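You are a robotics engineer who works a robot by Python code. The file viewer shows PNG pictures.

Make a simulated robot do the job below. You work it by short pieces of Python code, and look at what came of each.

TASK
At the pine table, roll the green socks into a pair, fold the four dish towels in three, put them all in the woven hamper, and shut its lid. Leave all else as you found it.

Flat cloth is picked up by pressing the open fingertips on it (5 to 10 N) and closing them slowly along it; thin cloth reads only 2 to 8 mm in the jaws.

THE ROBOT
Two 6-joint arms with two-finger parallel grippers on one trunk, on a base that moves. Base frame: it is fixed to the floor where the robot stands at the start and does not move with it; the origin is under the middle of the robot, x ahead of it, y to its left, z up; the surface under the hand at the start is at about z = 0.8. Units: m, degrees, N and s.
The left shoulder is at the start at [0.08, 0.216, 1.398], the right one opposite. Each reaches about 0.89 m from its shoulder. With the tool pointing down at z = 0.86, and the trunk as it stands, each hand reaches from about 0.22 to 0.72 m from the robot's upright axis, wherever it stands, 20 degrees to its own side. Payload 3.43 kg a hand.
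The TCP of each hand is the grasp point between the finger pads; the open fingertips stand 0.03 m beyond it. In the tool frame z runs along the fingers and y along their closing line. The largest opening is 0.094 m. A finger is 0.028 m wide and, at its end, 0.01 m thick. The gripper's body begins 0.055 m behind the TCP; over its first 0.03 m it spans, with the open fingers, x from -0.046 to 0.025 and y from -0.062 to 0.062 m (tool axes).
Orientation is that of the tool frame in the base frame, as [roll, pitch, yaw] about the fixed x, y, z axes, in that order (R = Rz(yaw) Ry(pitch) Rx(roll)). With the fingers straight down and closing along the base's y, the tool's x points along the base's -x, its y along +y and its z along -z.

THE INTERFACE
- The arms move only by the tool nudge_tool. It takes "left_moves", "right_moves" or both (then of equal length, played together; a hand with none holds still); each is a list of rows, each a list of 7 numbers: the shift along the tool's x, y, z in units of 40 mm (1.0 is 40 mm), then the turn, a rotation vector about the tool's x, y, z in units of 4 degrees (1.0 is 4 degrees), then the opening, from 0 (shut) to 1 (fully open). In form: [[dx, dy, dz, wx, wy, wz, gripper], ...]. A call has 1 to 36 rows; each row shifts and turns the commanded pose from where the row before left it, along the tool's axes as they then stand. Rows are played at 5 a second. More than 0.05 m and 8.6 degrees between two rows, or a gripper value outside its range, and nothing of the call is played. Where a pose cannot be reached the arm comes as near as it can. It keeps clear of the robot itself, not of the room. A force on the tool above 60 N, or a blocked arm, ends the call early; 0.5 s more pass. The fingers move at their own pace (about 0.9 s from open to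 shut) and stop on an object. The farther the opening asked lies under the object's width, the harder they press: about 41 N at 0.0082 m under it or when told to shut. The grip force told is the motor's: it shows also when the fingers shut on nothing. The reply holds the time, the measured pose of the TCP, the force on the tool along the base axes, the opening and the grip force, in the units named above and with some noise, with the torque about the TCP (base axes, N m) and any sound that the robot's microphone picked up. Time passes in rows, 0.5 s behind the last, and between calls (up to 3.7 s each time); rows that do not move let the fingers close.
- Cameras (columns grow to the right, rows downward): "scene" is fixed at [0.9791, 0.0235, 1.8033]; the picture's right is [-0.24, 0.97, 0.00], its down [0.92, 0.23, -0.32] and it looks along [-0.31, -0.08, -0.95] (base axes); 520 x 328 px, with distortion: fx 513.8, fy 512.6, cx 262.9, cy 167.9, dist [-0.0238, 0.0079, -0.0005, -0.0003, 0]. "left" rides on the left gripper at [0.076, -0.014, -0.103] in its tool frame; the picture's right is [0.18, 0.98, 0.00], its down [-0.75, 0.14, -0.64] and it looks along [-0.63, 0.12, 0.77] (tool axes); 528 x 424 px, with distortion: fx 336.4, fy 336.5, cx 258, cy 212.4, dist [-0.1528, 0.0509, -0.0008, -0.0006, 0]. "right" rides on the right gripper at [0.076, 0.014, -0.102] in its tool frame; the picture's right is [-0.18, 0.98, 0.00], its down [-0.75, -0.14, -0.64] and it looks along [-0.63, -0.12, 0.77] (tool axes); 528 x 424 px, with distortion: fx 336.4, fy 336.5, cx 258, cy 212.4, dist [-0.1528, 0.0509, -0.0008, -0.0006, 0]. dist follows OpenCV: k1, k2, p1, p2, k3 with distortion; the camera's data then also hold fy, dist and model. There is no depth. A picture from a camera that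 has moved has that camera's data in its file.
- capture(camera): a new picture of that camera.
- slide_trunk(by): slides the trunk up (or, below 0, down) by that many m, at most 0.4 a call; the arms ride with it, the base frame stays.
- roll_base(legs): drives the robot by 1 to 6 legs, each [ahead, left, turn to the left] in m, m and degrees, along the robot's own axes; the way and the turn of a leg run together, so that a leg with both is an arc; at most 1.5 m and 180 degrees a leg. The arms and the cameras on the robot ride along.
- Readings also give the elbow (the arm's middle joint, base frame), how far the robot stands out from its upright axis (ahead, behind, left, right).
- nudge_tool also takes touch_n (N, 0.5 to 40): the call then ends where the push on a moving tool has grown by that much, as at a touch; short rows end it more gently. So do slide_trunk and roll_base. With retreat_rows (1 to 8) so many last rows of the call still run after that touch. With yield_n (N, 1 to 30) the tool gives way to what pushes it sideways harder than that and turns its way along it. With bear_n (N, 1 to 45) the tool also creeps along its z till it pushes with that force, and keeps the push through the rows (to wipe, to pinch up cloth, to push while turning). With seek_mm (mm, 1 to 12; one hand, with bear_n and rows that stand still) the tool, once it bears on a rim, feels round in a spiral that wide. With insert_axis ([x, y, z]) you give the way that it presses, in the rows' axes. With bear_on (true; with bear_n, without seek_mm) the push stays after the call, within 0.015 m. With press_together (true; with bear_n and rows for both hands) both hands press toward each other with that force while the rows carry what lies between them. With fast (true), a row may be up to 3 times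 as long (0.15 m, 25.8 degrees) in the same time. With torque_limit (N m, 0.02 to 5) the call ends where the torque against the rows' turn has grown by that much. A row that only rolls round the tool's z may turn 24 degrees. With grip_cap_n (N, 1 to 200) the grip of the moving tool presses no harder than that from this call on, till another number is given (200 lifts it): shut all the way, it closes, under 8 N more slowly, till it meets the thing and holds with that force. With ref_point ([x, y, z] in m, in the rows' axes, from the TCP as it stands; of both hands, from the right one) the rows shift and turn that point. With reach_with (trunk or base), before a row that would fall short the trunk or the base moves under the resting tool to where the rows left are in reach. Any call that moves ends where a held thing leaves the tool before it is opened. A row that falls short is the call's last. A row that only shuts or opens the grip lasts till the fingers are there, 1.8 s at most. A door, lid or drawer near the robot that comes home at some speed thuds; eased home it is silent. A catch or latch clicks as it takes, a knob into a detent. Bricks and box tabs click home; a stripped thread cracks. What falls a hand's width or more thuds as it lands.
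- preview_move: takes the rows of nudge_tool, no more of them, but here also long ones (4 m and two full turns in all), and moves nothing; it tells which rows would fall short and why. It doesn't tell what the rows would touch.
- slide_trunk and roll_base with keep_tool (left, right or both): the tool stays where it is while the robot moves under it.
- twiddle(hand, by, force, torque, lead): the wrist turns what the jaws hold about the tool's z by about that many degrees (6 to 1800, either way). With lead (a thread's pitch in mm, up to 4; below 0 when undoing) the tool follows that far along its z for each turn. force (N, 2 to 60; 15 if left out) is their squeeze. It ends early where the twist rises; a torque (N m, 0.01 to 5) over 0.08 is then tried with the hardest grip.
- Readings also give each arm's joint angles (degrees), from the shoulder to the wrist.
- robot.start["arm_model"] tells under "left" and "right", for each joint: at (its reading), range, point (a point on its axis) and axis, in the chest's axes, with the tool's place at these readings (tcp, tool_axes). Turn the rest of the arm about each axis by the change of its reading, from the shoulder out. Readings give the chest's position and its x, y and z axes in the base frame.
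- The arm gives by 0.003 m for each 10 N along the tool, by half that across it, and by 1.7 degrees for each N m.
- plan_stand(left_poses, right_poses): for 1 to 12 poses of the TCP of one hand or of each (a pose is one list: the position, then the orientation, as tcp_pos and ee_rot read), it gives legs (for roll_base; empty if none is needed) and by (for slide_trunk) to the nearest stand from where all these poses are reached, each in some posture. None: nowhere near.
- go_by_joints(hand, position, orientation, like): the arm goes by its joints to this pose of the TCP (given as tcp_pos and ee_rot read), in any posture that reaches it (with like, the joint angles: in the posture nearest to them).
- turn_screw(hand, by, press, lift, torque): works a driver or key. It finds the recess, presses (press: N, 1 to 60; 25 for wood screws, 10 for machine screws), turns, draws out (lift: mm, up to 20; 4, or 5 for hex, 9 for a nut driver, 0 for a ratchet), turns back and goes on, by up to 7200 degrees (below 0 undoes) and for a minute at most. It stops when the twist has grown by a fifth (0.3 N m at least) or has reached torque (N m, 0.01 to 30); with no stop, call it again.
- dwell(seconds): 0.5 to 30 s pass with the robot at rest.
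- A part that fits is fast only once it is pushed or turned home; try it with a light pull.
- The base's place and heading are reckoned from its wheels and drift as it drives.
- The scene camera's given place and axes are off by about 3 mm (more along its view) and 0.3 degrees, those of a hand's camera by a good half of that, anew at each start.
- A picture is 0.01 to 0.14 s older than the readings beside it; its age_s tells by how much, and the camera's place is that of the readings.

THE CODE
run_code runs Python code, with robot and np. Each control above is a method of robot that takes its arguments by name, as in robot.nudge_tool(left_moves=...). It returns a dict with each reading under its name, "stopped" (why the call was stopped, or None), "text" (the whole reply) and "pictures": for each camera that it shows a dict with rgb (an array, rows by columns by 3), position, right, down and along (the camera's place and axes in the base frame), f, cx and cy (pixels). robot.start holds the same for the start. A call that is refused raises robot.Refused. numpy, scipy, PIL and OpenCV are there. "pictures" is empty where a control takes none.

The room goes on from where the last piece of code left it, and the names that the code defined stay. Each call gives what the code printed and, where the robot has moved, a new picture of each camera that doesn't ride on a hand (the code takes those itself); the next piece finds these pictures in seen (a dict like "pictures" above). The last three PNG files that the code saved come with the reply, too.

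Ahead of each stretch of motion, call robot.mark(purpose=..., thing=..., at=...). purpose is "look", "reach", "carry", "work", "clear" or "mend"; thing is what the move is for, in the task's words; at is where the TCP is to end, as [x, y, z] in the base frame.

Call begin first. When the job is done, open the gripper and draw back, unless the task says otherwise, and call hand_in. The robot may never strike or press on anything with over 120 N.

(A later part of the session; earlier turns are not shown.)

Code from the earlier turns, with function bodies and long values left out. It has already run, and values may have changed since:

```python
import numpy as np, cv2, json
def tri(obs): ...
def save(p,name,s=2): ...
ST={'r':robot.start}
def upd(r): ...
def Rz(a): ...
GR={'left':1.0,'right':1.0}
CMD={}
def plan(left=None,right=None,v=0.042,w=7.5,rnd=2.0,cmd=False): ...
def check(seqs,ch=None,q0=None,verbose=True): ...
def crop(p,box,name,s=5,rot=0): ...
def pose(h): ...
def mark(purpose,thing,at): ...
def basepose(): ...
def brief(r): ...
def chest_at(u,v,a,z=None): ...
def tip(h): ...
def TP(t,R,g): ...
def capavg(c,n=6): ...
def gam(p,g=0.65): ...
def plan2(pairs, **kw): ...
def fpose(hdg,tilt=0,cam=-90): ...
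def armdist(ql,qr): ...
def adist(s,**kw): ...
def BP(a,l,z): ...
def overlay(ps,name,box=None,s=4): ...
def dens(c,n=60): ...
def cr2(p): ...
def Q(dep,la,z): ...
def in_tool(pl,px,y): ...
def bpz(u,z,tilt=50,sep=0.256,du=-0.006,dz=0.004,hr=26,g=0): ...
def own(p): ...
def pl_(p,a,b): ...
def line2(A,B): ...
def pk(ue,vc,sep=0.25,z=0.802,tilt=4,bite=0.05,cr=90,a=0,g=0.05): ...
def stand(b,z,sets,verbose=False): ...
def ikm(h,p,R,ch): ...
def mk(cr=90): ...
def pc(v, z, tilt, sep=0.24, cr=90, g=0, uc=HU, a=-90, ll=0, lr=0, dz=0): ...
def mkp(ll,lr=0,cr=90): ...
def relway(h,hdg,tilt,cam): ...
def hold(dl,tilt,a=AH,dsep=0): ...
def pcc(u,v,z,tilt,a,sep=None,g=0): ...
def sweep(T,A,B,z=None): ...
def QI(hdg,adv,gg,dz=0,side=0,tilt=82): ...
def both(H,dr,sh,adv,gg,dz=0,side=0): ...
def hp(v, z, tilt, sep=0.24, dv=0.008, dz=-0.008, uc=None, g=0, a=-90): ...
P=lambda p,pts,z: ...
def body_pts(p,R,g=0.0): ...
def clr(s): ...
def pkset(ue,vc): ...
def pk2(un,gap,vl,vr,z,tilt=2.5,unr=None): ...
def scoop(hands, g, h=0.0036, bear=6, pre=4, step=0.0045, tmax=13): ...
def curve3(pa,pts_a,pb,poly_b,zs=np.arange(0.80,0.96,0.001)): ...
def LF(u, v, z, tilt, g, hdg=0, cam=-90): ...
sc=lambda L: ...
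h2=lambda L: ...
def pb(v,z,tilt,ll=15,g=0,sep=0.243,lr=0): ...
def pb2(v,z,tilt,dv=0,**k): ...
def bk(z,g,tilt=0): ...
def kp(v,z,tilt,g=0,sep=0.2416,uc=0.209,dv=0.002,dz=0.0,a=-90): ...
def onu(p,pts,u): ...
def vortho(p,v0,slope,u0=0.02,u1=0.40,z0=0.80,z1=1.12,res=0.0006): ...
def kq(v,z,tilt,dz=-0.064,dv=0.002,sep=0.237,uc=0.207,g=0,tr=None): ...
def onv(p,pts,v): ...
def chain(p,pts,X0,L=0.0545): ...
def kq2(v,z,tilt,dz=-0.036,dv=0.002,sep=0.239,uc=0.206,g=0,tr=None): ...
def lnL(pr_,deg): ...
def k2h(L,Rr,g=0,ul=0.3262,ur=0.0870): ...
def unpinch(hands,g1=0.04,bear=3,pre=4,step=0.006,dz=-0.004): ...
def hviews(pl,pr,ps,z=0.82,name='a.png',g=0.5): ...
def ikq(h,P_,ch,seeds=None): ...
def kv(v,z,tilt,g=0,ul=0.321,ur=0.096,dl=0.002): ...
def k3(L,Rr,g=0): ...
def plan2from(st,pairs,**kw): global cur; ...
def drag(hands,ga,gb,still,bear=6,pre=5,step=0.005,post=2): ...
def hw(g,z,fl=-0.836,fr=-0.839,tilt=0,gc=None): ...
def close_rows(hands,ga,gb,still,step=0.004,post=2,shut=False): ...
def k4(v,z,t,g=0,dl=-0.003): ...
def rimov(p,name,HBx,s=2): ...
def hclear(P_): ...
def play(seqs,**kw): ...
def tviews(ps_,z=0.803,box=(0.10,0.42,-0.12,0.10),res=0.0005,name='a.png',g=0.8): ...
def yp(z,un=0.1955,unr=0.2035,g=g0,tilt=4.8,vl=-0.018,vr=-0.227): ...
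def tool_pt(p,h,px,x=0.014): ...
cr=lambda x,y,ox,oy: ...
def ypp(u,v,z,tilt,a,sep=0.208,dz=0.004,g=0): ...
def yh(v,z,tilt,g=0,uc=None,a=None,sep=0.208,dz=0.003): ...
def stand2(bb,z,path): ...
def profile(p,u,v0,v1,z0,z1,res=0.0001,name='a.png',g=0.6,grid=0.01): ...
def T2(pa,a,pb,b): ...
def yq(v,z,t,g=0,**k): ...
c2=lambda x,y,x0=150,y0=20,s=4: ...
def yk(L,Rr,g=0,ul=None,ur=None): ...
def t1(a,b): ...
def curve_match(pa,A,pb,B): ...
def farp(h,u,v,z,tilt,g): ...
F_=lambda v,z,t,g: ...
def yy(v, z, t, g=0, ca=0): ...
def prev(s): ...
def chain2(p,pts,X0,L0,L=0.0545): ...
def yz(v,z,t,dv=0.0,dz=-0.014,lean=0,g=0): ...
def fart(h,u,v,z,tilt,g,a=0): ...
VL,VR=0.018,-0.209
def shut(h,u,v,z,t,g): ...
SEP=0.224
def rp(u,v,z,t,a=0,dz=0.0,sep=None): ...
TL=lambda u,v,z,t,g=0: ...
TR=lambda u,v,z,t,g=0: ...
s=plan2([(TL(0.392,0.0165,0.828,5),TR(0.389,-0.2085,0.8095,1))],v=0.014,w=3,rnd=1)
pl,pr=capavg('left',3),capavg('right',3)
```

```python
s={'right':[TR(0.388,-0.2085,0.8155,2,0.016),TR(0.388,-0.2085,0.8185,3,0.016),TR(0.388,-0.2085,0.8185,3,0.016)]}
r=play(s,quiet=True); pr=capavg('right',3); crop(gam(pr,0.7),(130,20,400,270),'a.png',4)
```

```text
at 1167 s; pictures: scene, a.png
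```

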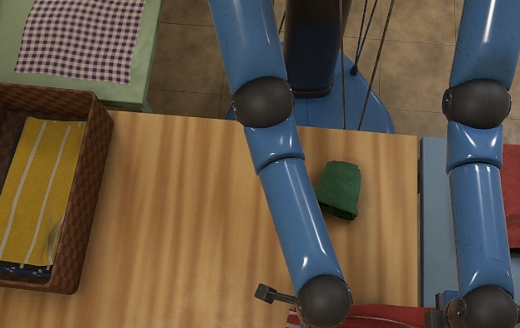

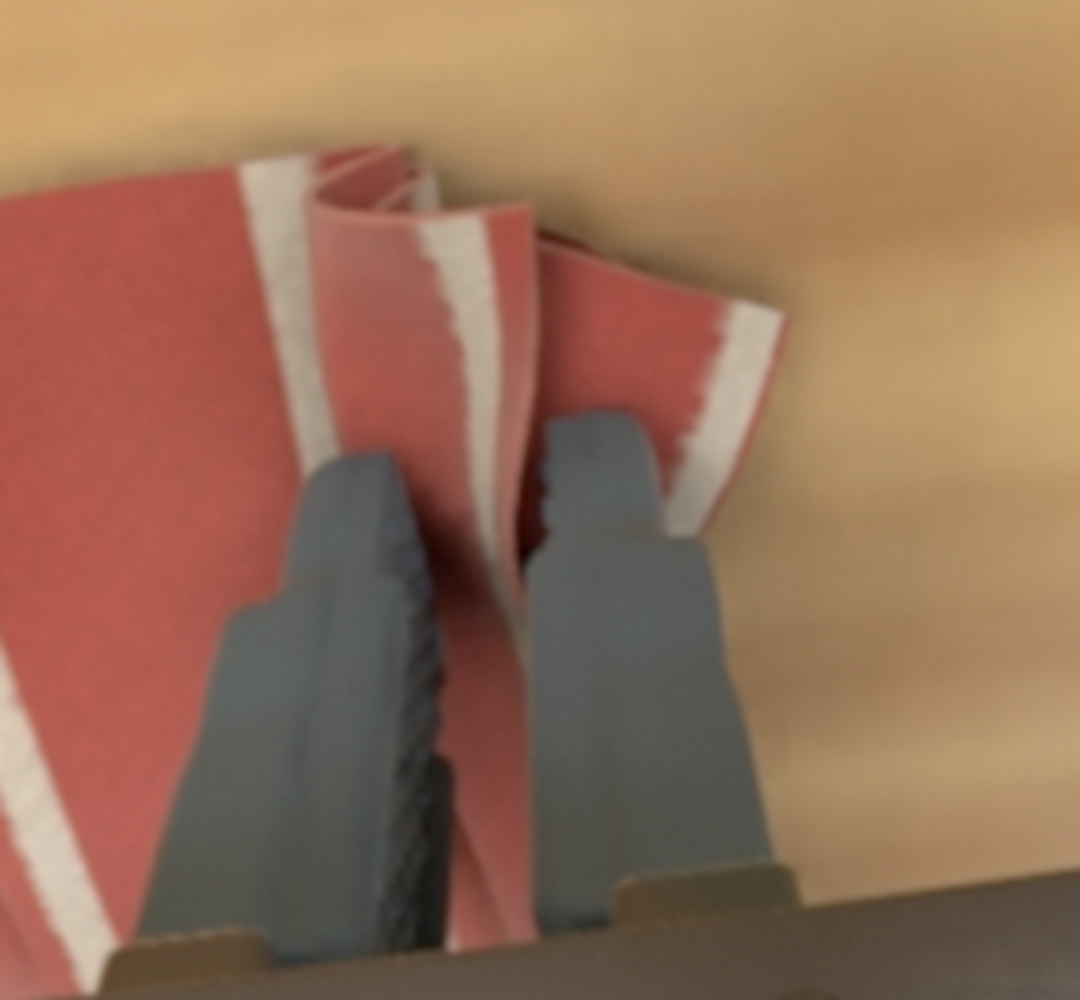

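```python
s={'right':[TR(0.3875,-0.2085,0.8185,3,0.012)]+[TR(0.387,-0.2085,0.8185,3,0)]*5}
r=play(s)
s=plan2([(TL(0.392,0.0165,0.885,14),TR(0.39,-0.2075,0.89,14))],v=0.014,w=3,rnd=1)
mark('carry','red dish towel',s['left'][-1][0]); r=play(s)
pl,pr=capavg('left',3),capavg('right',3)
save(gam(pl,0.8),'l.png');save(gam(pr,0.8),'r.png')
```

```text
t 1173.4 stopped: None
  left [0.3893 0.0163 0.8583] z [ 0.09 -0.   -1.  ] y [1.   0.   0.09] F [-0.2 -2.   2. ] gap 0.002 gf 4.6 q [-5, 42, 0, 55, 0, -92, -90]
  right [ 0.3855 -0.2086  0.8485] z [ 0.05 -0.   -1.  ] y [-1.   -0.   -0.05] F [ 0.4 -2.  -1. ] gap 0.0026 gf 19.0 q [-15, 41, 0, 54, -1, -93, -69]
  base [-0.273 -0.212  6.4  ] chest z 1.3076
  | stops so far: 1
t 1175.3 stopped: None
  left [0.3852 0.016  0.9142] z [ 0.24  0.01 -0.97] y [ 0.97 -0.01  0.24] F [ 1.2 -1.3 -2.5] gap 0.002 gf 4.8 q [-6, 36, 0, 74, 0, -96, -91]
  right [ 0.3831 -0.2068  0.9189] z [ 0.24 -0.   -0.97] y [-0.97  0.01 -0.24] F [-0.6 -1.5 -1.1] gap 0.0026 gf 18.4 q [-17, 35, 0, 77, -6, -99, -68]
  base [-0.273 -0.212  6.4  ] chest z 1.3076
  | stops so far: 1
at 1175 s; pictures: scene, l.png, r.png
```

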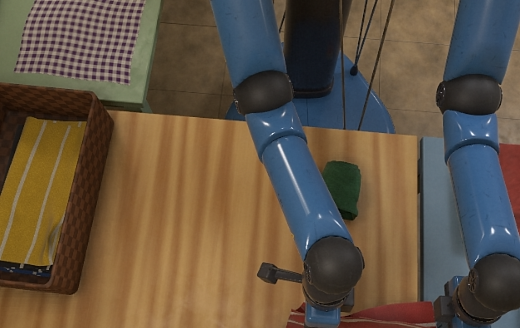

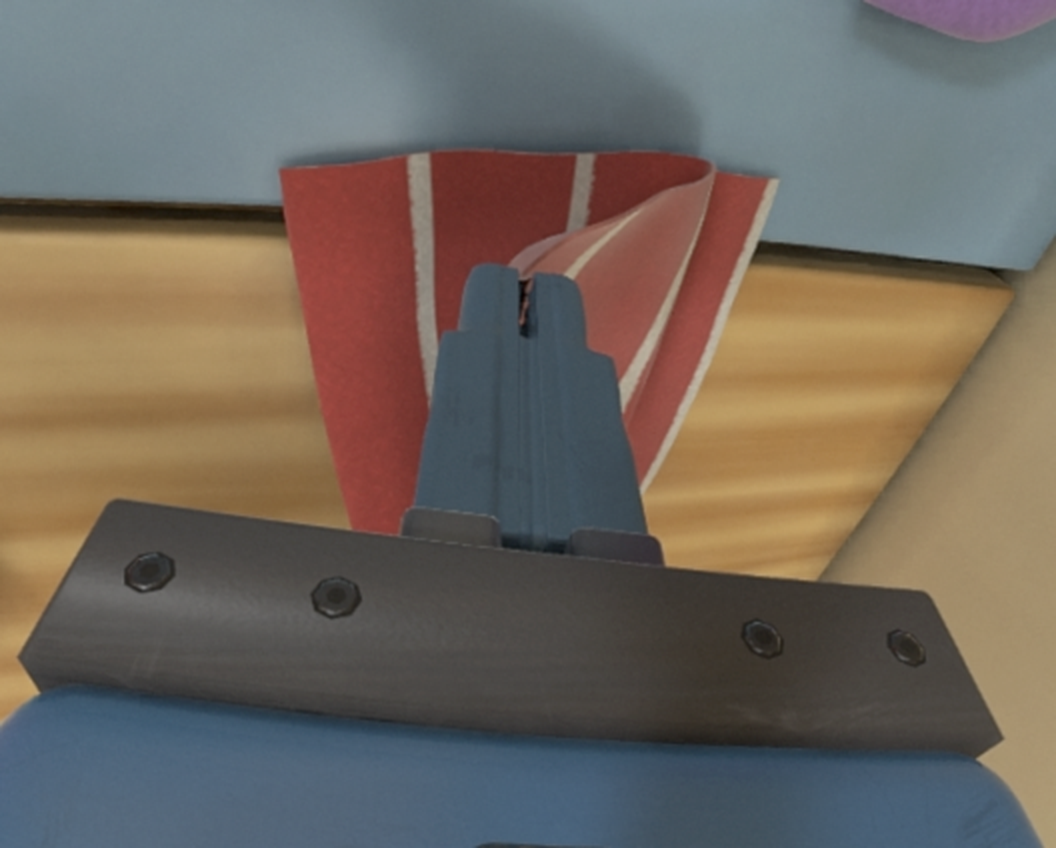

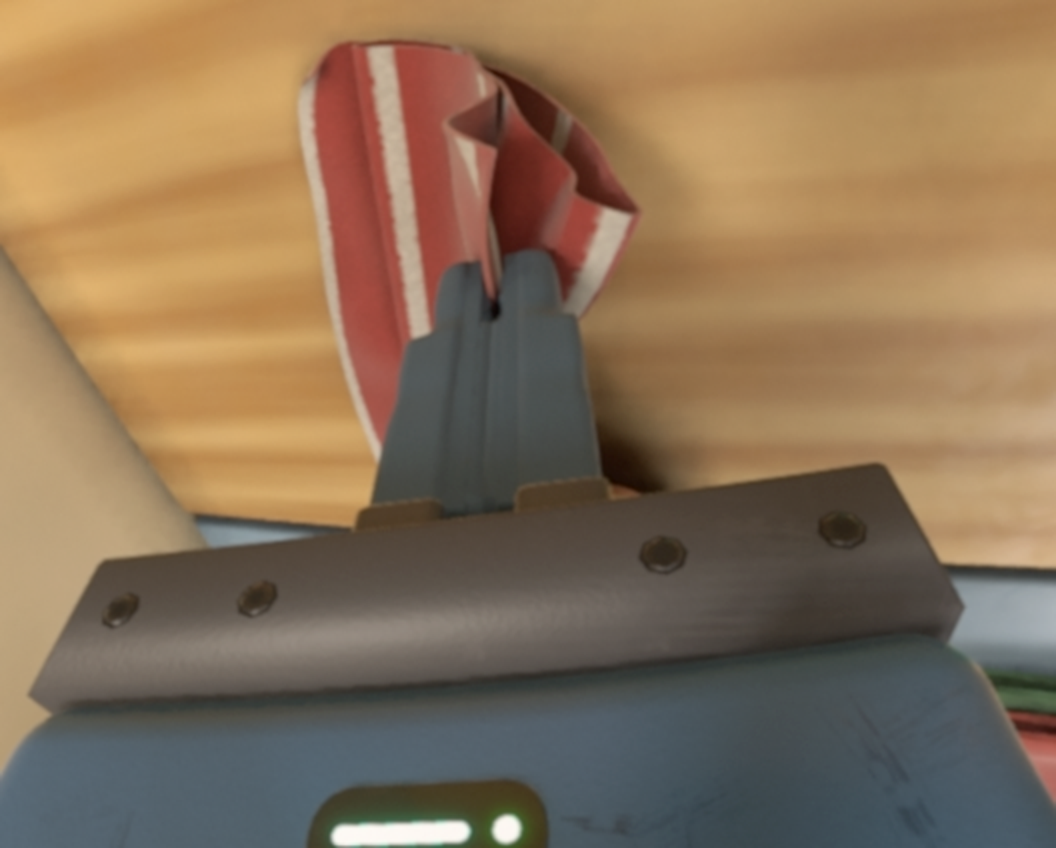

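```python
s=plan2([(TL(0.392,0.0165,0.84,6),TR(0.385,-0.2085,0.83,3)),(TL(0.39,0.0165,0.828,5),TR(0.383,-0.2085,0.8075,2))],v=0.014,w=3,rnd=1)
mark('mend','red dish towel',s['right'][-1][0]); r=play(s,quiet=True)
rows=[[0,0,0,0,0,0,0]]*4+[[0,0.005/0.04,0,0,0,0,0.012/0.094]]+[[0,0.002/0.04,0,0,0,0,g/0.094] for g in np.arange(0.016,0.0401,0.004)]+[[0,0,0,0,0,0,0.04/0.094]]
print(pose('right')[1][:,1])
r=upd(robot.nudge_tool(right_moves=rows,bear_n=4)); GR['right']=0.04/0.094; CMD.pop('right',None); brief(r); print(tip('right'))
pr=capavg('right',3); crop(gam(pr,0.7),(110,20,400,270),'a.png',4)
```

```text
[-0.999  -0.0014 -0.0436]
t 1180.8 stopped: None
  left [0.3878 0.0159 0.8572] z [ 0.09 -0.01 -1.  ] y [ 1.   -0.    0.09] F [ 0.1 -1.7  0.9] gap 0.002 gf 4.9 q [-5, 42, 0, 55, 0, -92, -91]
  right [ 0.3633 -0.2088  0.8352] z [ 0.04  0.   -1.  ] y [-1.   -0.   -0.04] F [ 1.7 -1.   2.1] gap 0.0397 gf 0.5 q [-16, 37, 0, 60, -1, -94, -68]
  base [-0.273 -0.212  6.4  ] chest z 1.3077
  | stops so far: 1
[ 0.3645 -0.2087  0.8052]
at 1181 s; pictures: scene, a.png
```

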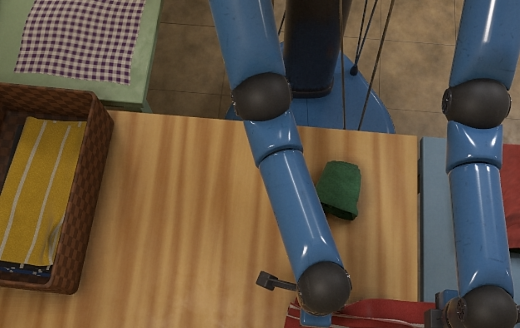

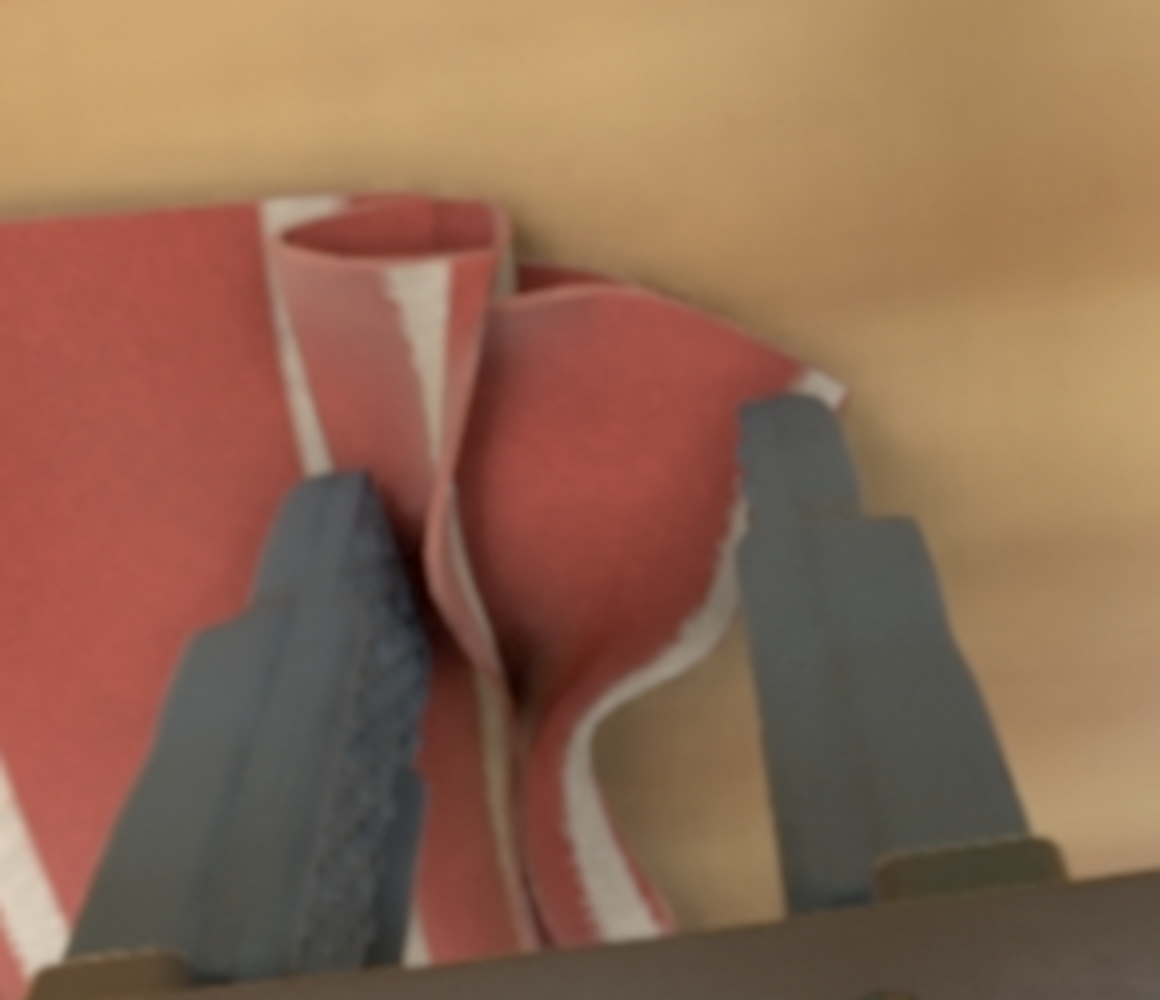

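```python
s=plan2([(TL(0.392,0.0165,0.84,7),TR(0.366,-0.2085,0.83,4,0.04)),(TL(0.41,0.0165,0.90,16),TR(0.385,-0.2,0.86,10,0.04)),(TL(0.44,0.012,0.945,26),TR(0.395,-0.195,0.865,14,0.04))],v=0.016,w=3,rnd=1)
o=check(s); r=play(s)
pl,pr=capavg('left',3),capavg('right',3)
save(gam(pl,0.8),'l.png');save(gam(pr,0.8),'r.png')
```

```text
left 10 rows; worst err 0.0000 at 3 qmin [ -6.  38.   0.  56.   0. -95. -91.] qmax [ -5.  41.   0.  78.   0. -90. -90.] end [ -6.  39.   0.  78.   0. -90. -90.]
right 10 rows; worst err 0.0000 at 9 qmin [-18.  36.   0.  61.  -6. -98. -68.] qmax [-16.  37.   0.  71.  -1. -94. -67.] end [-18.  36.   0.  71.  -6. -94. -67.]
t 1183.9 stopped: None
  left [0.4262 0.0124 0.973 ] z [ 0.44  0.   -0.9 ] y [0.9  0.   0.44] F [ 2.4 -2.  -2.1] gap 0.002 gf 4.9 q [-6, 38, 0, 78, 0, -91, -90]
  right [ 0.3873 -0.1951  0.8926] z [ 0.24  0.   -0.97] y [-0.97 -0.   -0.24] F [-1.9 -2.7 -1. ] gap 0.0397 gf 0.0 q [-17, 36, 0, 71, -5, -94, -67]
  base [-0.273 -0.212  6.4  ] chest z 1.3076
  | stops so far: 1
at 1184 s; pictures: scene, l.png, r.png
```

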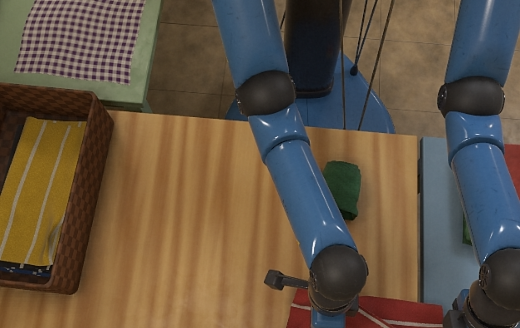

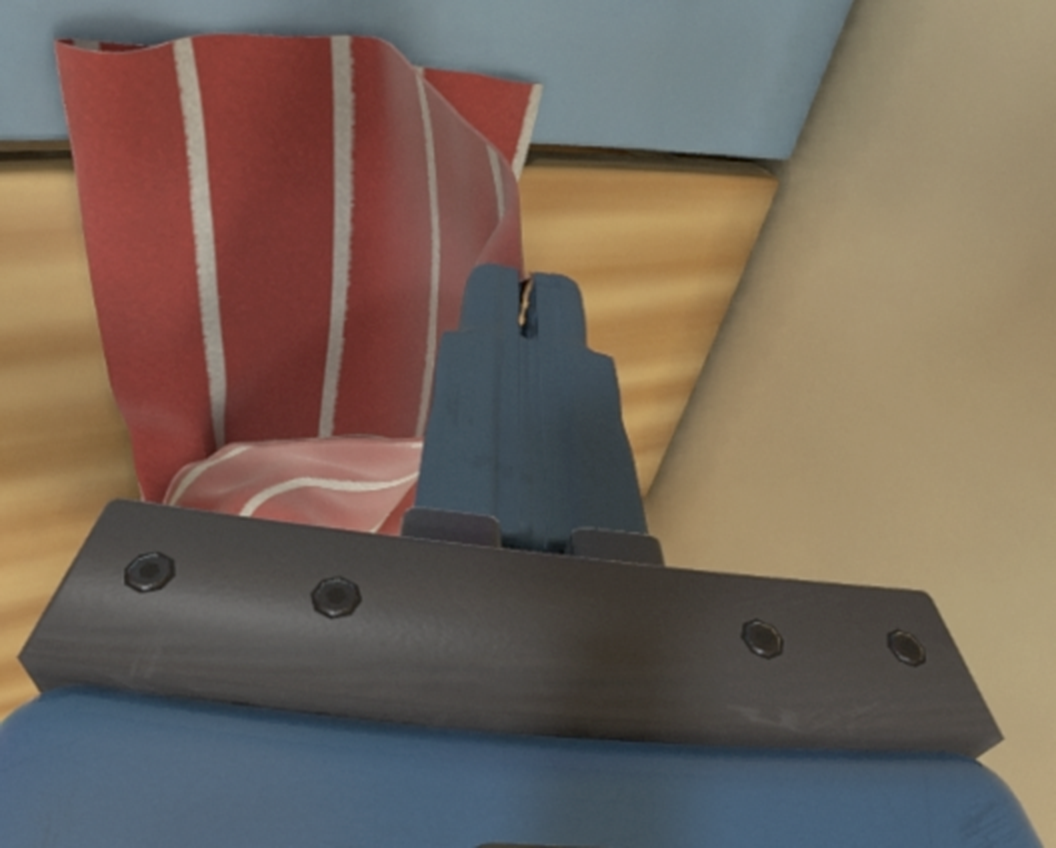

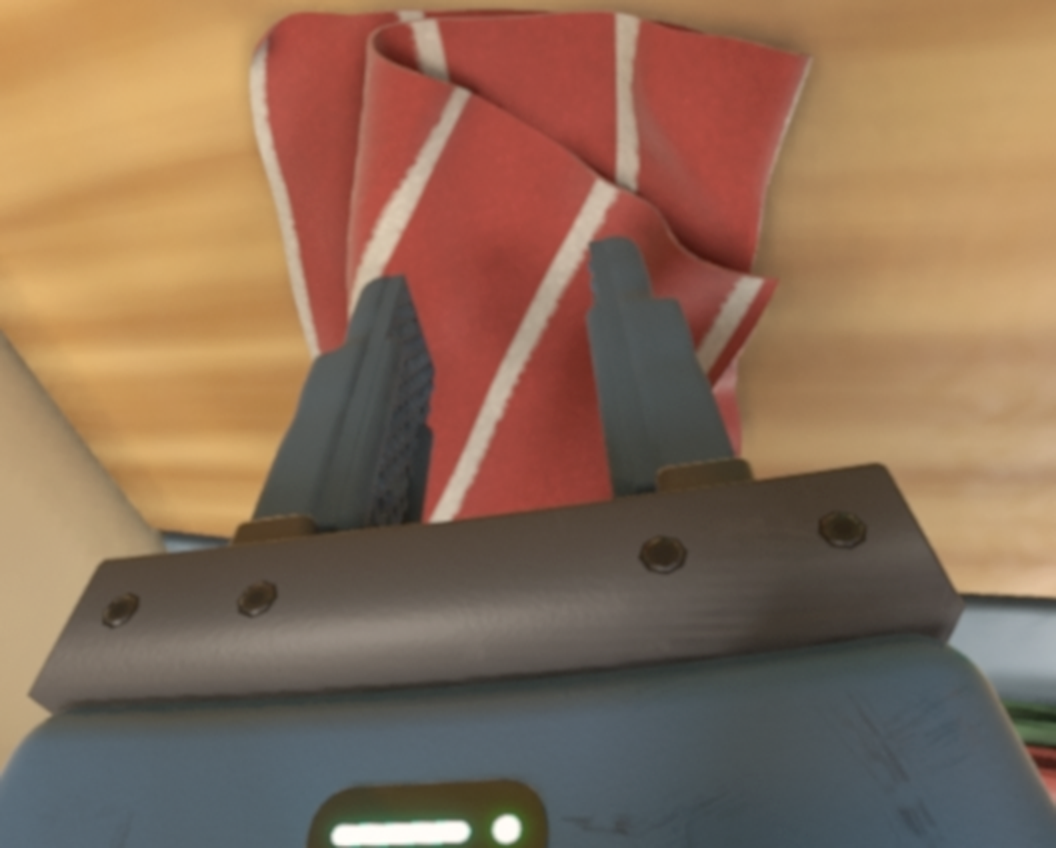

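```python
psa=capavg('scene',6); crop(gam(psa,0.8),(280,260,450,328),'a.png',6)
for z in (0.803,0.81,0.82,0.83): print(z,P(pr,[(777,280),(745,345),(712,388),(808,56),(765,200),(738,400)],z))
crop(gam(pr,0.8),(270,60,420,250),'b.png',5)
```

```text
0.803 [array([ 0.333, -0.167,  0.803]), array([ 0.342, -0.143,  0.803]), array([ 0.352, -0.126,  0.803]), array([ 0.328, -0.229,  0.803]), array([ 0.337, -0.192,  0.803]), array([ 0.343, -0.12 ,  0.803])]
0.81 [array([ 0.334, -0.171,  0.81 ]), array([ 0.342, -0.148,  0.81 ]), array([ 0.352, -0.131,  0.81 ]), array([ 0.328, -0.231,  0.81 ]), array([ 0.338, -0.195,  0.81 ]), array([ 0.344, -0.126,  0.81 ])]
0.82 [array([ 0.334, -0.176,  0.82 ]), array([ 0.342, -0.155,  0.82 ]), array([ 0.352, -0.139,  0.82 ]), array([ 0.33 , -0.233,  0.82 ]), array([ 0.338, -0.199,  0.82 ]), array([ 0.344, -0.134,  0.82 ])]
0.83 [array([ 0.335, -0.182,  0.83 ]), array([ 0.343, -0.162,  0.83 ]), array([ 0.352, -0.147,  0.83 ]), array([ 0.331, -0.235,  0.83 ]), array([ 0.339, -0.204,  0.83 ]), array([ 0.344, -0.142,  0.83 ])]
at 1184 s; pictures: a.png, b.png
```

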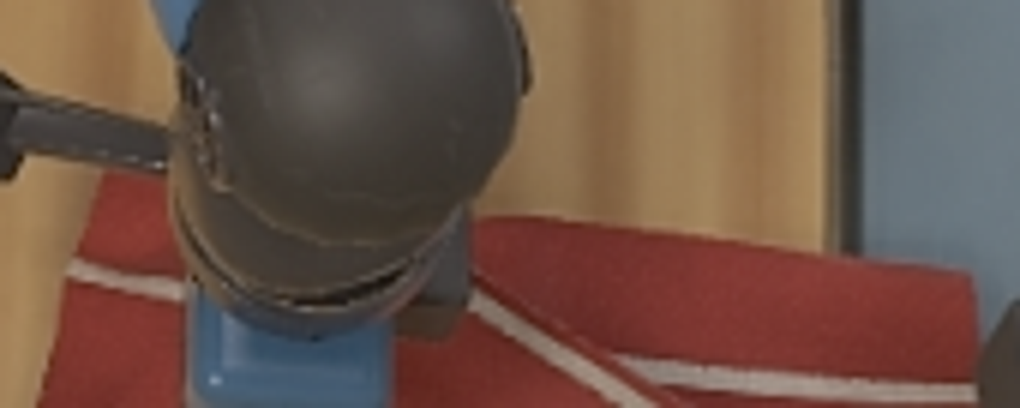

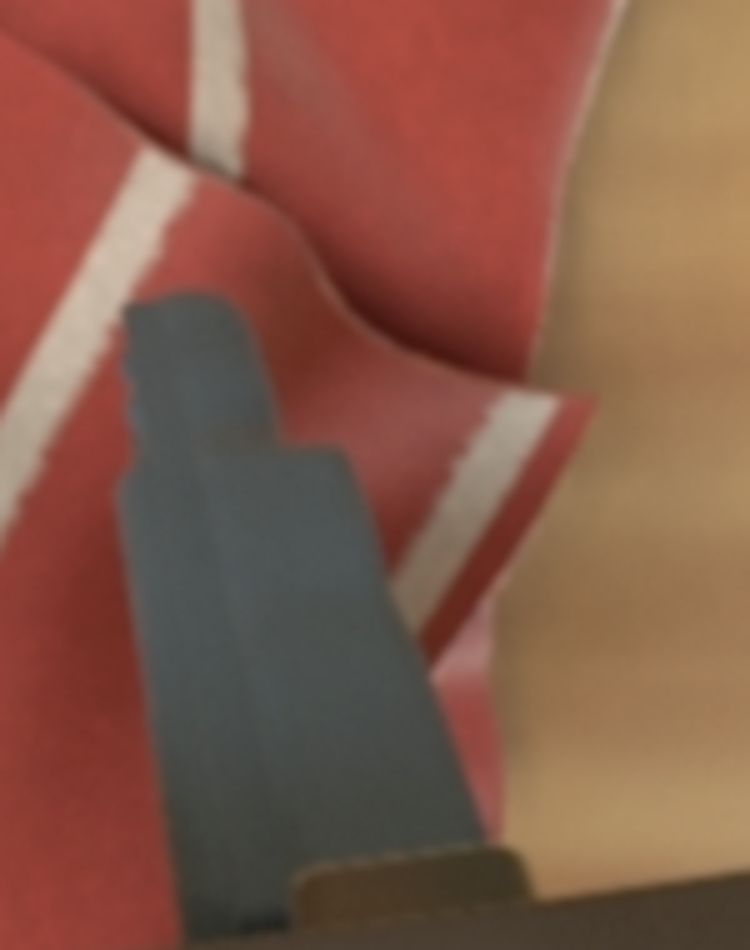

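```python
prA=pr
TRa=lambda u,v,z,t,a,g=0: TP([u,v,z],fpose(a,t,90),g/0.094)
s=plan(right=[TRa(0.35,-0.17,0.885,28,-12,0.03),TRa(0.318,-0.140,0.868,42,-24,0.026)],v=0.02,w=5,rnd=1)
o=check(s); print(prev(s),min(adist(s)))
mark('reach','red dish towel',s['right'][-1][0]); r=play(s)
pr=capavg('right',4); psa=capavg('scene',5)
save(gam(pr,0.8),'r.png'); crop(gam(psa,0.8),(280,260,450,328),'a.png',6)
```

```text
right 9 rows; worst err 0.0000 at 7 qmin [-39.  23.   0.  73. -39. -94. -65.] qmax [-18.  34.   0.  88.  -7. -89. -27.] end [-39.  23.   0.  84. -39. -89. -27.]
every row is in reach 0.102
t 1186.3 stopped: None
  left [0.4262 0.0123 0.9728] z [ 0.44  0.   -0.9 ] y [0.9  0.   0.44] F [ 2.3 -2.1 -1.9] gap 0.002 gf 4.7 q [-6, 38, 0, 78, 0, -91, -90]
  right [ 0.3001 -0.1318  0.8901] z [ 0.61 -0.27 -0.74] y [-0.68  0.3  -0.67] F [ 0.1 -1.8 -1.4] gap 0.0258 gf 0.1 q [-39, 22, 0, 84, -39, -89, -27]
  base [-0.273 -0.212  6.4  ] chest z 1.3076
  | stops so far: 1
at 1186 s; pictures: scene, r.png, a.png
```

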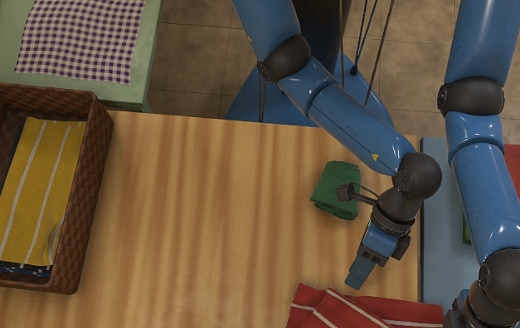

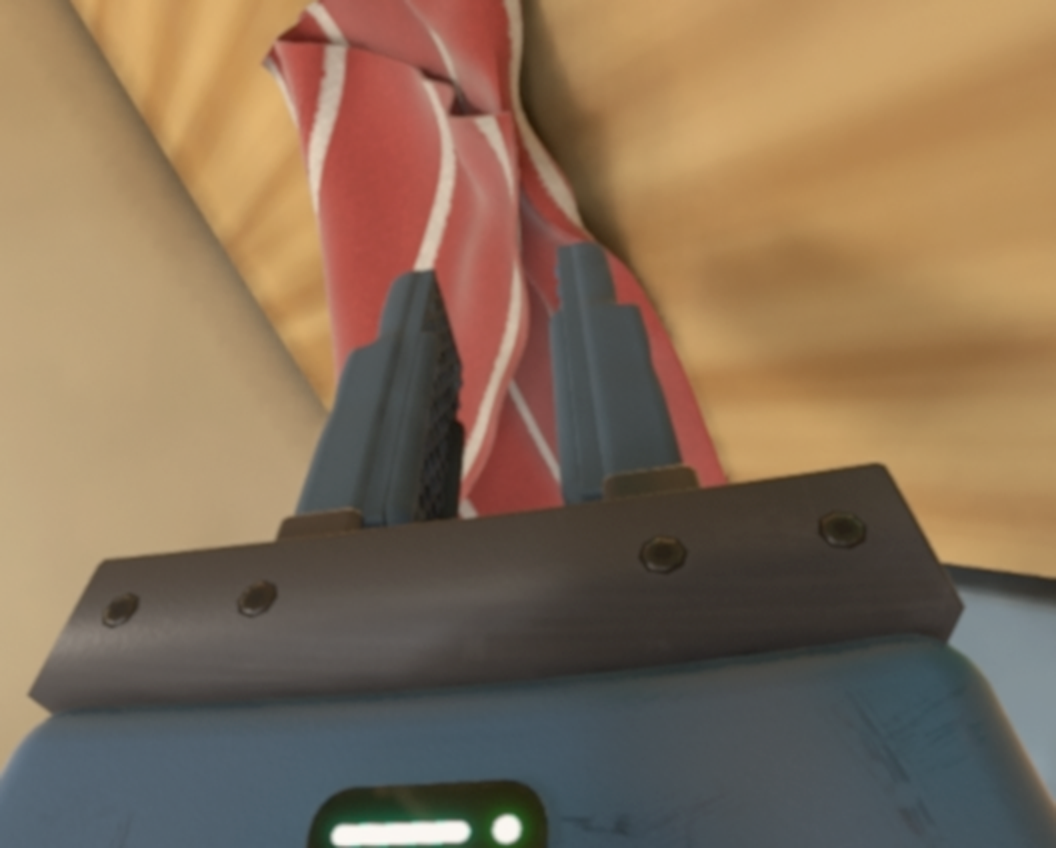

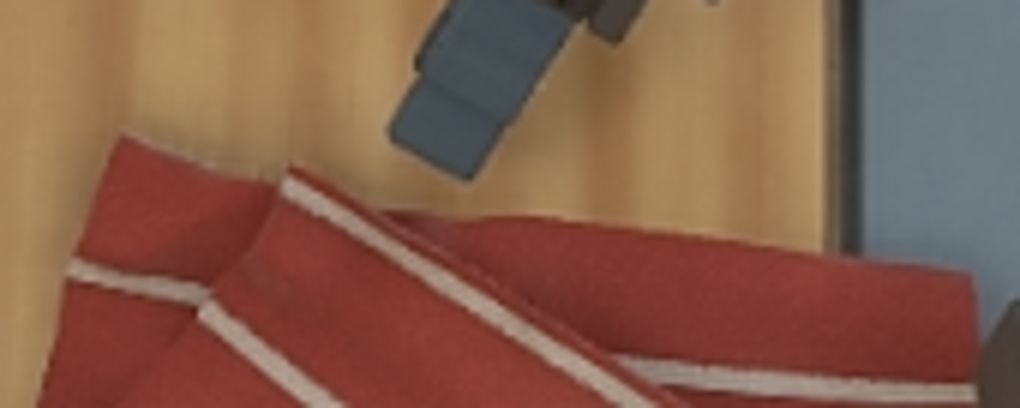

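```python
print('corner',T2(prA,(777,280),pr,(510,114)))
print('s1 end',T2(prA,(750,278),pr,(486,117)))
print('s2 end',T2(prA,(606,184),pr,(432,82)))
sp=lambda x,y:(280+x/6-.42,260+y/6-.42)
X,e=tri([(pr,(255,57)),(psa,sp(292,165))]); print(X.round(4),e)
A=[(x/2,y/2) for x,y in [(519,160),(521,215),(523,270),(527,320),(510,390),(485,460)]]
B=[sp(x,y) for x,y in [(292,165),(385,212),(480,268),(560,320),(620,362),(692,406)]]
curve_match(pr,A,psa,B)
crop(gam(pr,0.8),(200,30,340,230),'a.png',5)
```

```text
corner (array([ 0.3351, -0.1802,  0.8271]), array([0.0001, 0.0001]))
s1 end (array([ 0.342 , -0.1824,  0.8292]), array([0.0002, 0.0002]))
s2 end (array([ 0.3797, -0.2027,  0.81  ]), array([0.0004, 0.0004]))
[ 0.3317 -0.1813  0.83  ] [0.0014485019215921867, 0.0014485019215921694]
[ 0.3371 -0.1686  0.8298] 0.0001
[ 0.343  -0.1552  0.8329] 0.0
[ 0.3503 -0.1408  0.8354] 0.0
[ 0.3575 -0.1262  0.837 ] 0.0
[ 0.3689 -0.1082  0.8471] 0.0
[ 0.3818 -0.0901  0.8607] 0.0
at 1186 s; pictures: a.png
```

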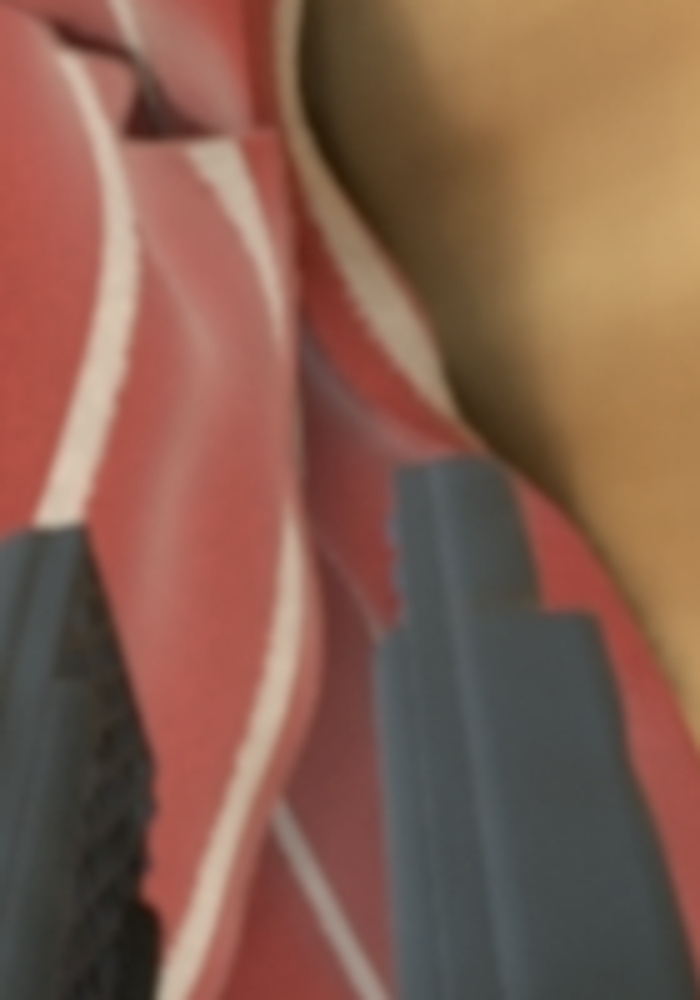

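```python
a_=-27; t_=57; Rr_=fpose(a_,t_,90); tgt=np.array([0.3655,-0.1545,0.8295])
wp=[TP(tgt-0.045*Rr_[:,2],Rr_,0.024/0.094),TP(tgt,Rr_,0.024/0.094)]
s=plan(right=wp,v=0.012,w=4,rnd=1); o=check(s); print(prev(s),min(adist(s)),body_pts(*wp[1][:2],0.024)[:,2].min())
r=play(s)
pr=capavg('right',4); crop(gam(pr,0.8),(130,20,400,270),'a.png',4)
```

```text
right 9 rows; worst err 0.0000 at 3 qmin [-42.  22.   0.  64. -56. -88. -26.] qmax [-38.  25.   0.  83. -41. -74. -10.] end [-38.  25.   0.  64. -56. -74. -10.]
every row is in reach 0.102 0.8085332358013644
t 1188.6 stopped: None
  left [0.4261 0.0124 0.9728] z [ 0.44  0.   -0.9 ] y [0.9  0.   0.44] F [ 2.2 -2.  -1.9] gap 0.002 gf 4.9 q [-6, 38, 0, 78, 0, -91, -90]
  right [ 0.3423 -0.1432  0.8463] z [ 0.75 -0.38 -0.54] y [-0.48  0.25 -0.84] F [-1.  -1.2 -2.4] gap 0.0258 gf 0.1 q [-38, 25, 0, 64, -56, -74, -10]
  base [-0.273 -0.212  6.4  ] chest z 1.3076
  | stops so far: 1
at 1189 s; pictures: scene, a.png
```

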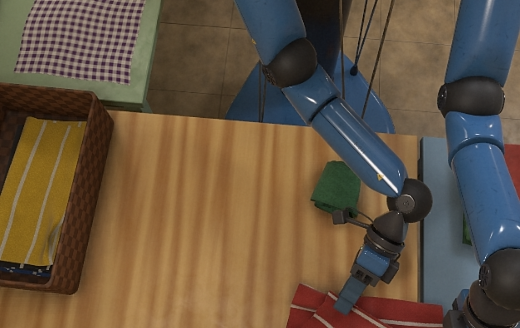

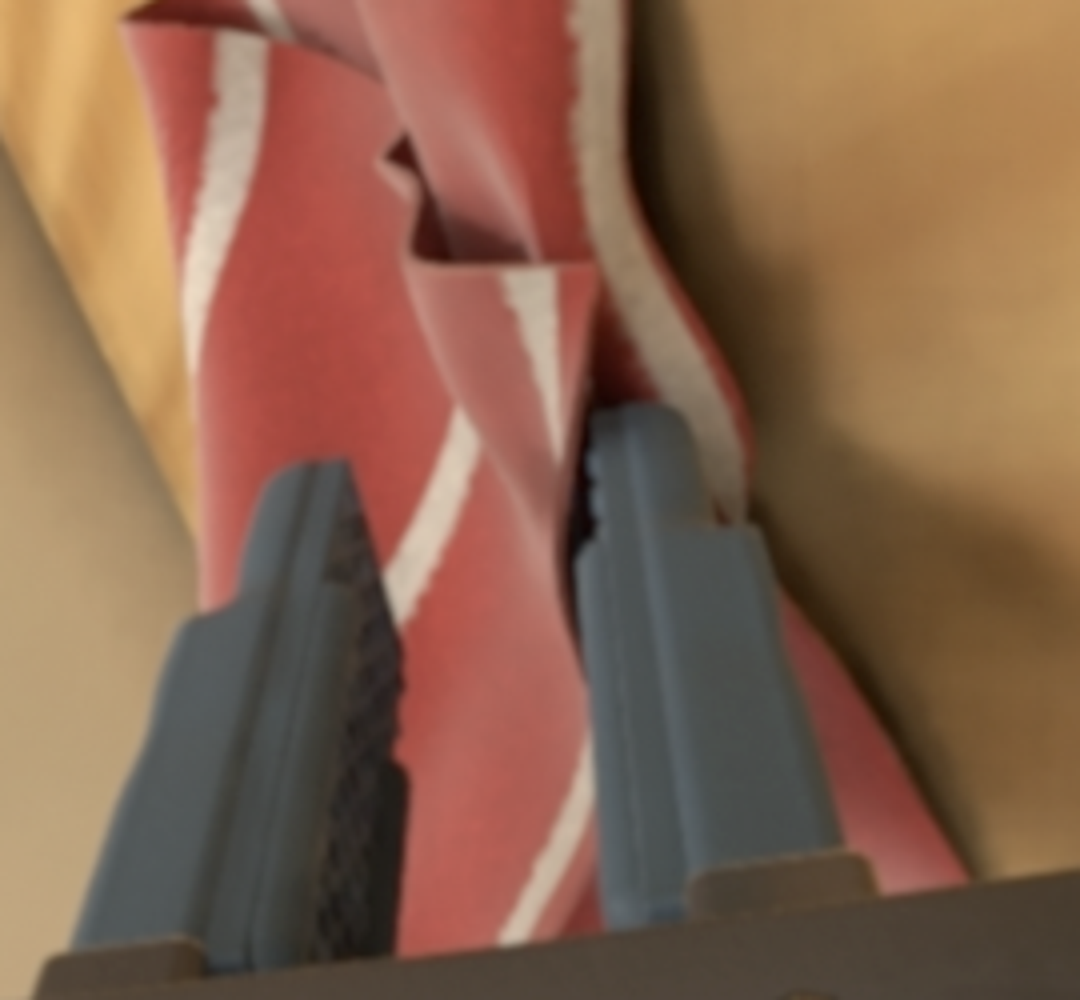

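```python
e_=-Rr_[:,1]
s={'right':[TP(tgt+[0,0,0.002],Rr_,0.018/0.094),TP(tgt+[0,0,0.003],Rr_,0.012/0.094)]+[TP(tgt+[0,0,0.003],Rr_,0)]*5}
r=play(s)
s=plan2([(TL(0.42,0.02,0.945,32),TRa(0.375,-0.175,0.885,48,-16)),(TL(0.405,0.025,0.95,36),TRa(0.395,-0.195,0.94,40,-4))],v=0.016,w=4,rnd=1)
o=check(s); print(prev(s),min(adist(s)),[round(float(np.linalg.norm((a[0]+0.03*a[1][:,2])-(b[0]+0.03*b[1][:,2]))),3) for a,b in zip(s['left'],s['right'])])
```

```text
t 1190.6 stopped: None
  left [0.4261 0.0124 0.9728] z [ 0.44  0.   -0.9 ] y [0.9  0.   0.44] F [ 2.3 -2.1 -1.9] gap 0.002 gf 5.2 q [-6, 38, 0, 78, 0, -91, -90]
  right [ 0.344  -0.143   0.8485] z [ 0.75 -0.38 -0.55] y [-0.49  0.25 -0.84] F [-0.4 -0.6 -2.9] gap 0.0017 gf 40.8 q [-38, 25, 0, 65, -55, -74, -10]
  base [-0.273 -0.212  6.4  ] chest z 1.3076
  | stops so far: 1
left 10 rows; worst err 0.0000 at 0 qmin [ -6.  27.   0.  79.   0. -91. -92.] qmax [ -4.  38.   0.  95.   1. -86. -90.] end [ -4.  27.   0.  95.   1. -86. -92.]
right 10 rows; worst err 0.0000 at 1 qmin [-37.  21.   0.  68. -54. -85. -61.] qmax [-23.  25.   0.  95. -21. -74. -14.] end [-23.  25.   0.  95. -21. -85. -61.]
every row is in reach 0.145 [0.213, 0.21, 0.209, 0.208, 0.209, 0.21, 0.212, 0.215, 0.218, 0.22]
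at 1191 s; pictures: scene
```

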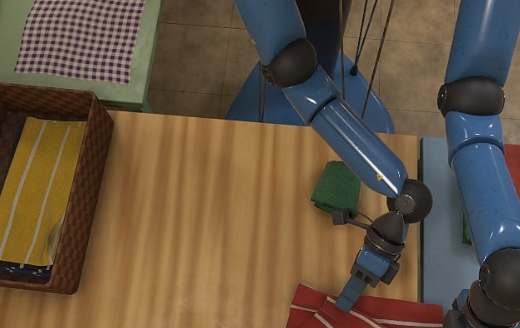

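```python
s=plan2([(TL(0.42,0.018,0.945,32),TRa(0.375,-0.175,0.885,48,-16)),(TL(0.405,0.018,0.96,36),TRa(0.40,-0.194,0.955,38,-2))],v=0.018,w=4,rnd=1)
mark('carry','red dish towel',s['left'][-1][0]); r=play(s)
pl,pr=capavg('left',3),capavg('right',3)
save(gam(pl,0.8),'l.png');save(gam(pr,0.8),'r.png')
```

```text
t 1193.1 stopped: None
  left [0.3871 0.0182 0.9837] z [ 0.59  0.   -0.81] y [ 0.81 -0.01  0.59] F [ 1.8 -3.6 -2.2] gap 0.002 gf 4.8 q [-5, 28, 0, 96, 0, -88, -91]
  right [ 0.3806 -0.1925  0.9786] z [ 0.62 -0.02 -0.79] y [-0.79  0.02 -0.62] F [-0.6 -0.6 -2. ] gap 0.0017 gf 40.6 q [-22, 27, 0, 96, -18, -89, -65]
  base [-0.273 -0.212  6.4  ] chest z 1.3076
  | stops so far: 1
at 1193 s; pictures: scene, l.png, r.png
```

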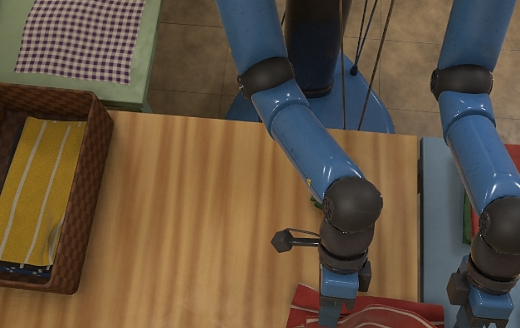

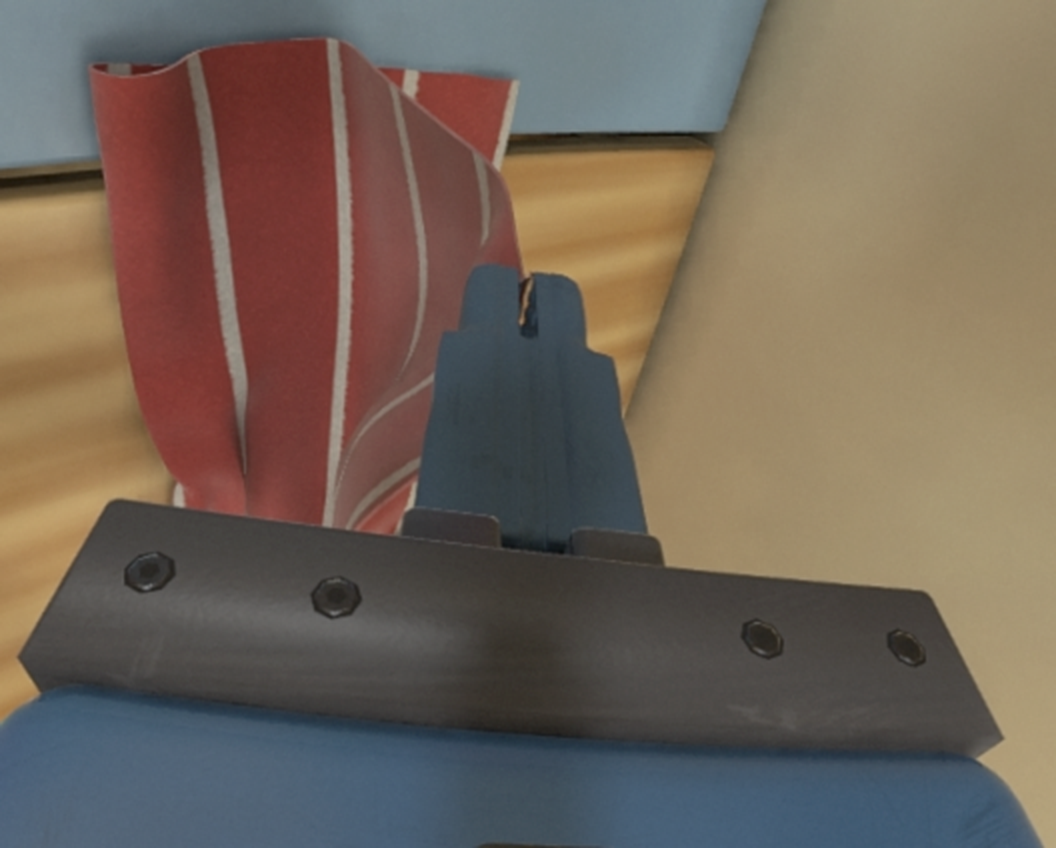

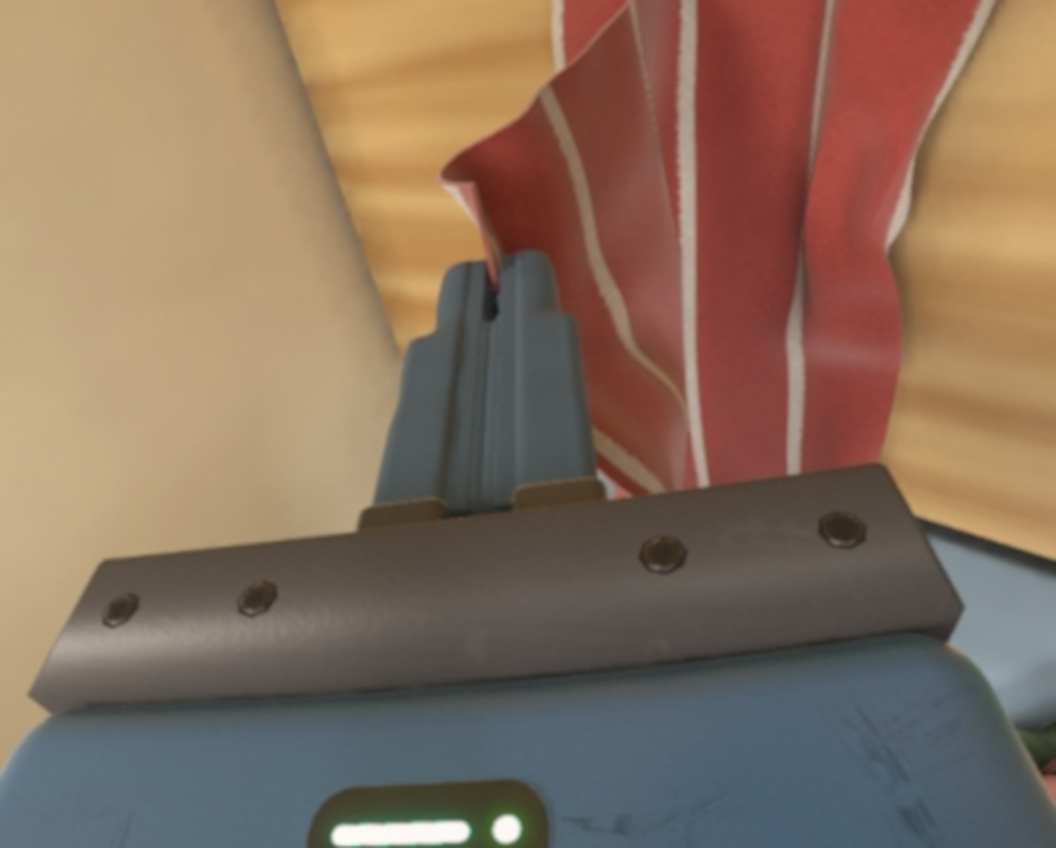

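```python
HB_=(-0.236,-0.332,-60.9)
def rel2now(pr_):
    b=basepose(); Rd=Rz(b[2]-HB_[2]); o0=np.array([HB_[0],HB_[1],0]); o1=np.array([b[0],b[1],0])
    return tuple((o1+Rd@(p-o0),Rd@R,g) for p,R,g in pr_)
UL,UR=0.322,0.094
for v,z,t in [(-0.77,1.36,68),(-0.79,1.36,66),(-0.79,1.36,72),(-0.78,1.35,62),(-0.80,1.37,65)]:
    print(v,z,t,stand2(HB_,1.498,[yz(v,z,t,0,0)]), [ikq('right',yz(v,z,t,0,0)[1],chest_at(*HB_,1.498),seeds=[[-48,37,0,96,-52,-108,-41]])[0].round()])
print([l for l in ST['r']['text'].split('\n') if 'trunk' in l])
```

```text
-0.77 1.36 68 [(116, -90, 102, -103, np.float64(0.0), 0.193)] [array([ -55.,   37.,    0.,  103.,  -71., -103.,  -48.])]
-0.79 1.36 66 [(113, -90, 102, -103, np.float64(0.0), 0.198)] [array([ -53.,   38.,    0.,  102.,  -68., -103.,  -49.])]
-0.79 1.36 72 [(114, -83, 101, -98, np.float64(0.0), 0.193)] [array([-54.,  35.,   0., 102., -73., -98., -47.])]
-0.78 1.35 62 [(114, -95, 102, -106, np.float64(0.0), 0.199)] [array([ -53.,   39.,    0.,  102.,  -66., -107.,  -49.])]
-0.8 1.37 65 [(112, -91, 101, -103, np.float64(0.0), 0.201)] [array([ -51.,   40.,    0.,  102.,  -67., -104.,  -51.])]
['trunk travel left (down, up): [-0.638, 0.202]']
at 1193 s; pictures: none, as the robot has not moved
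```

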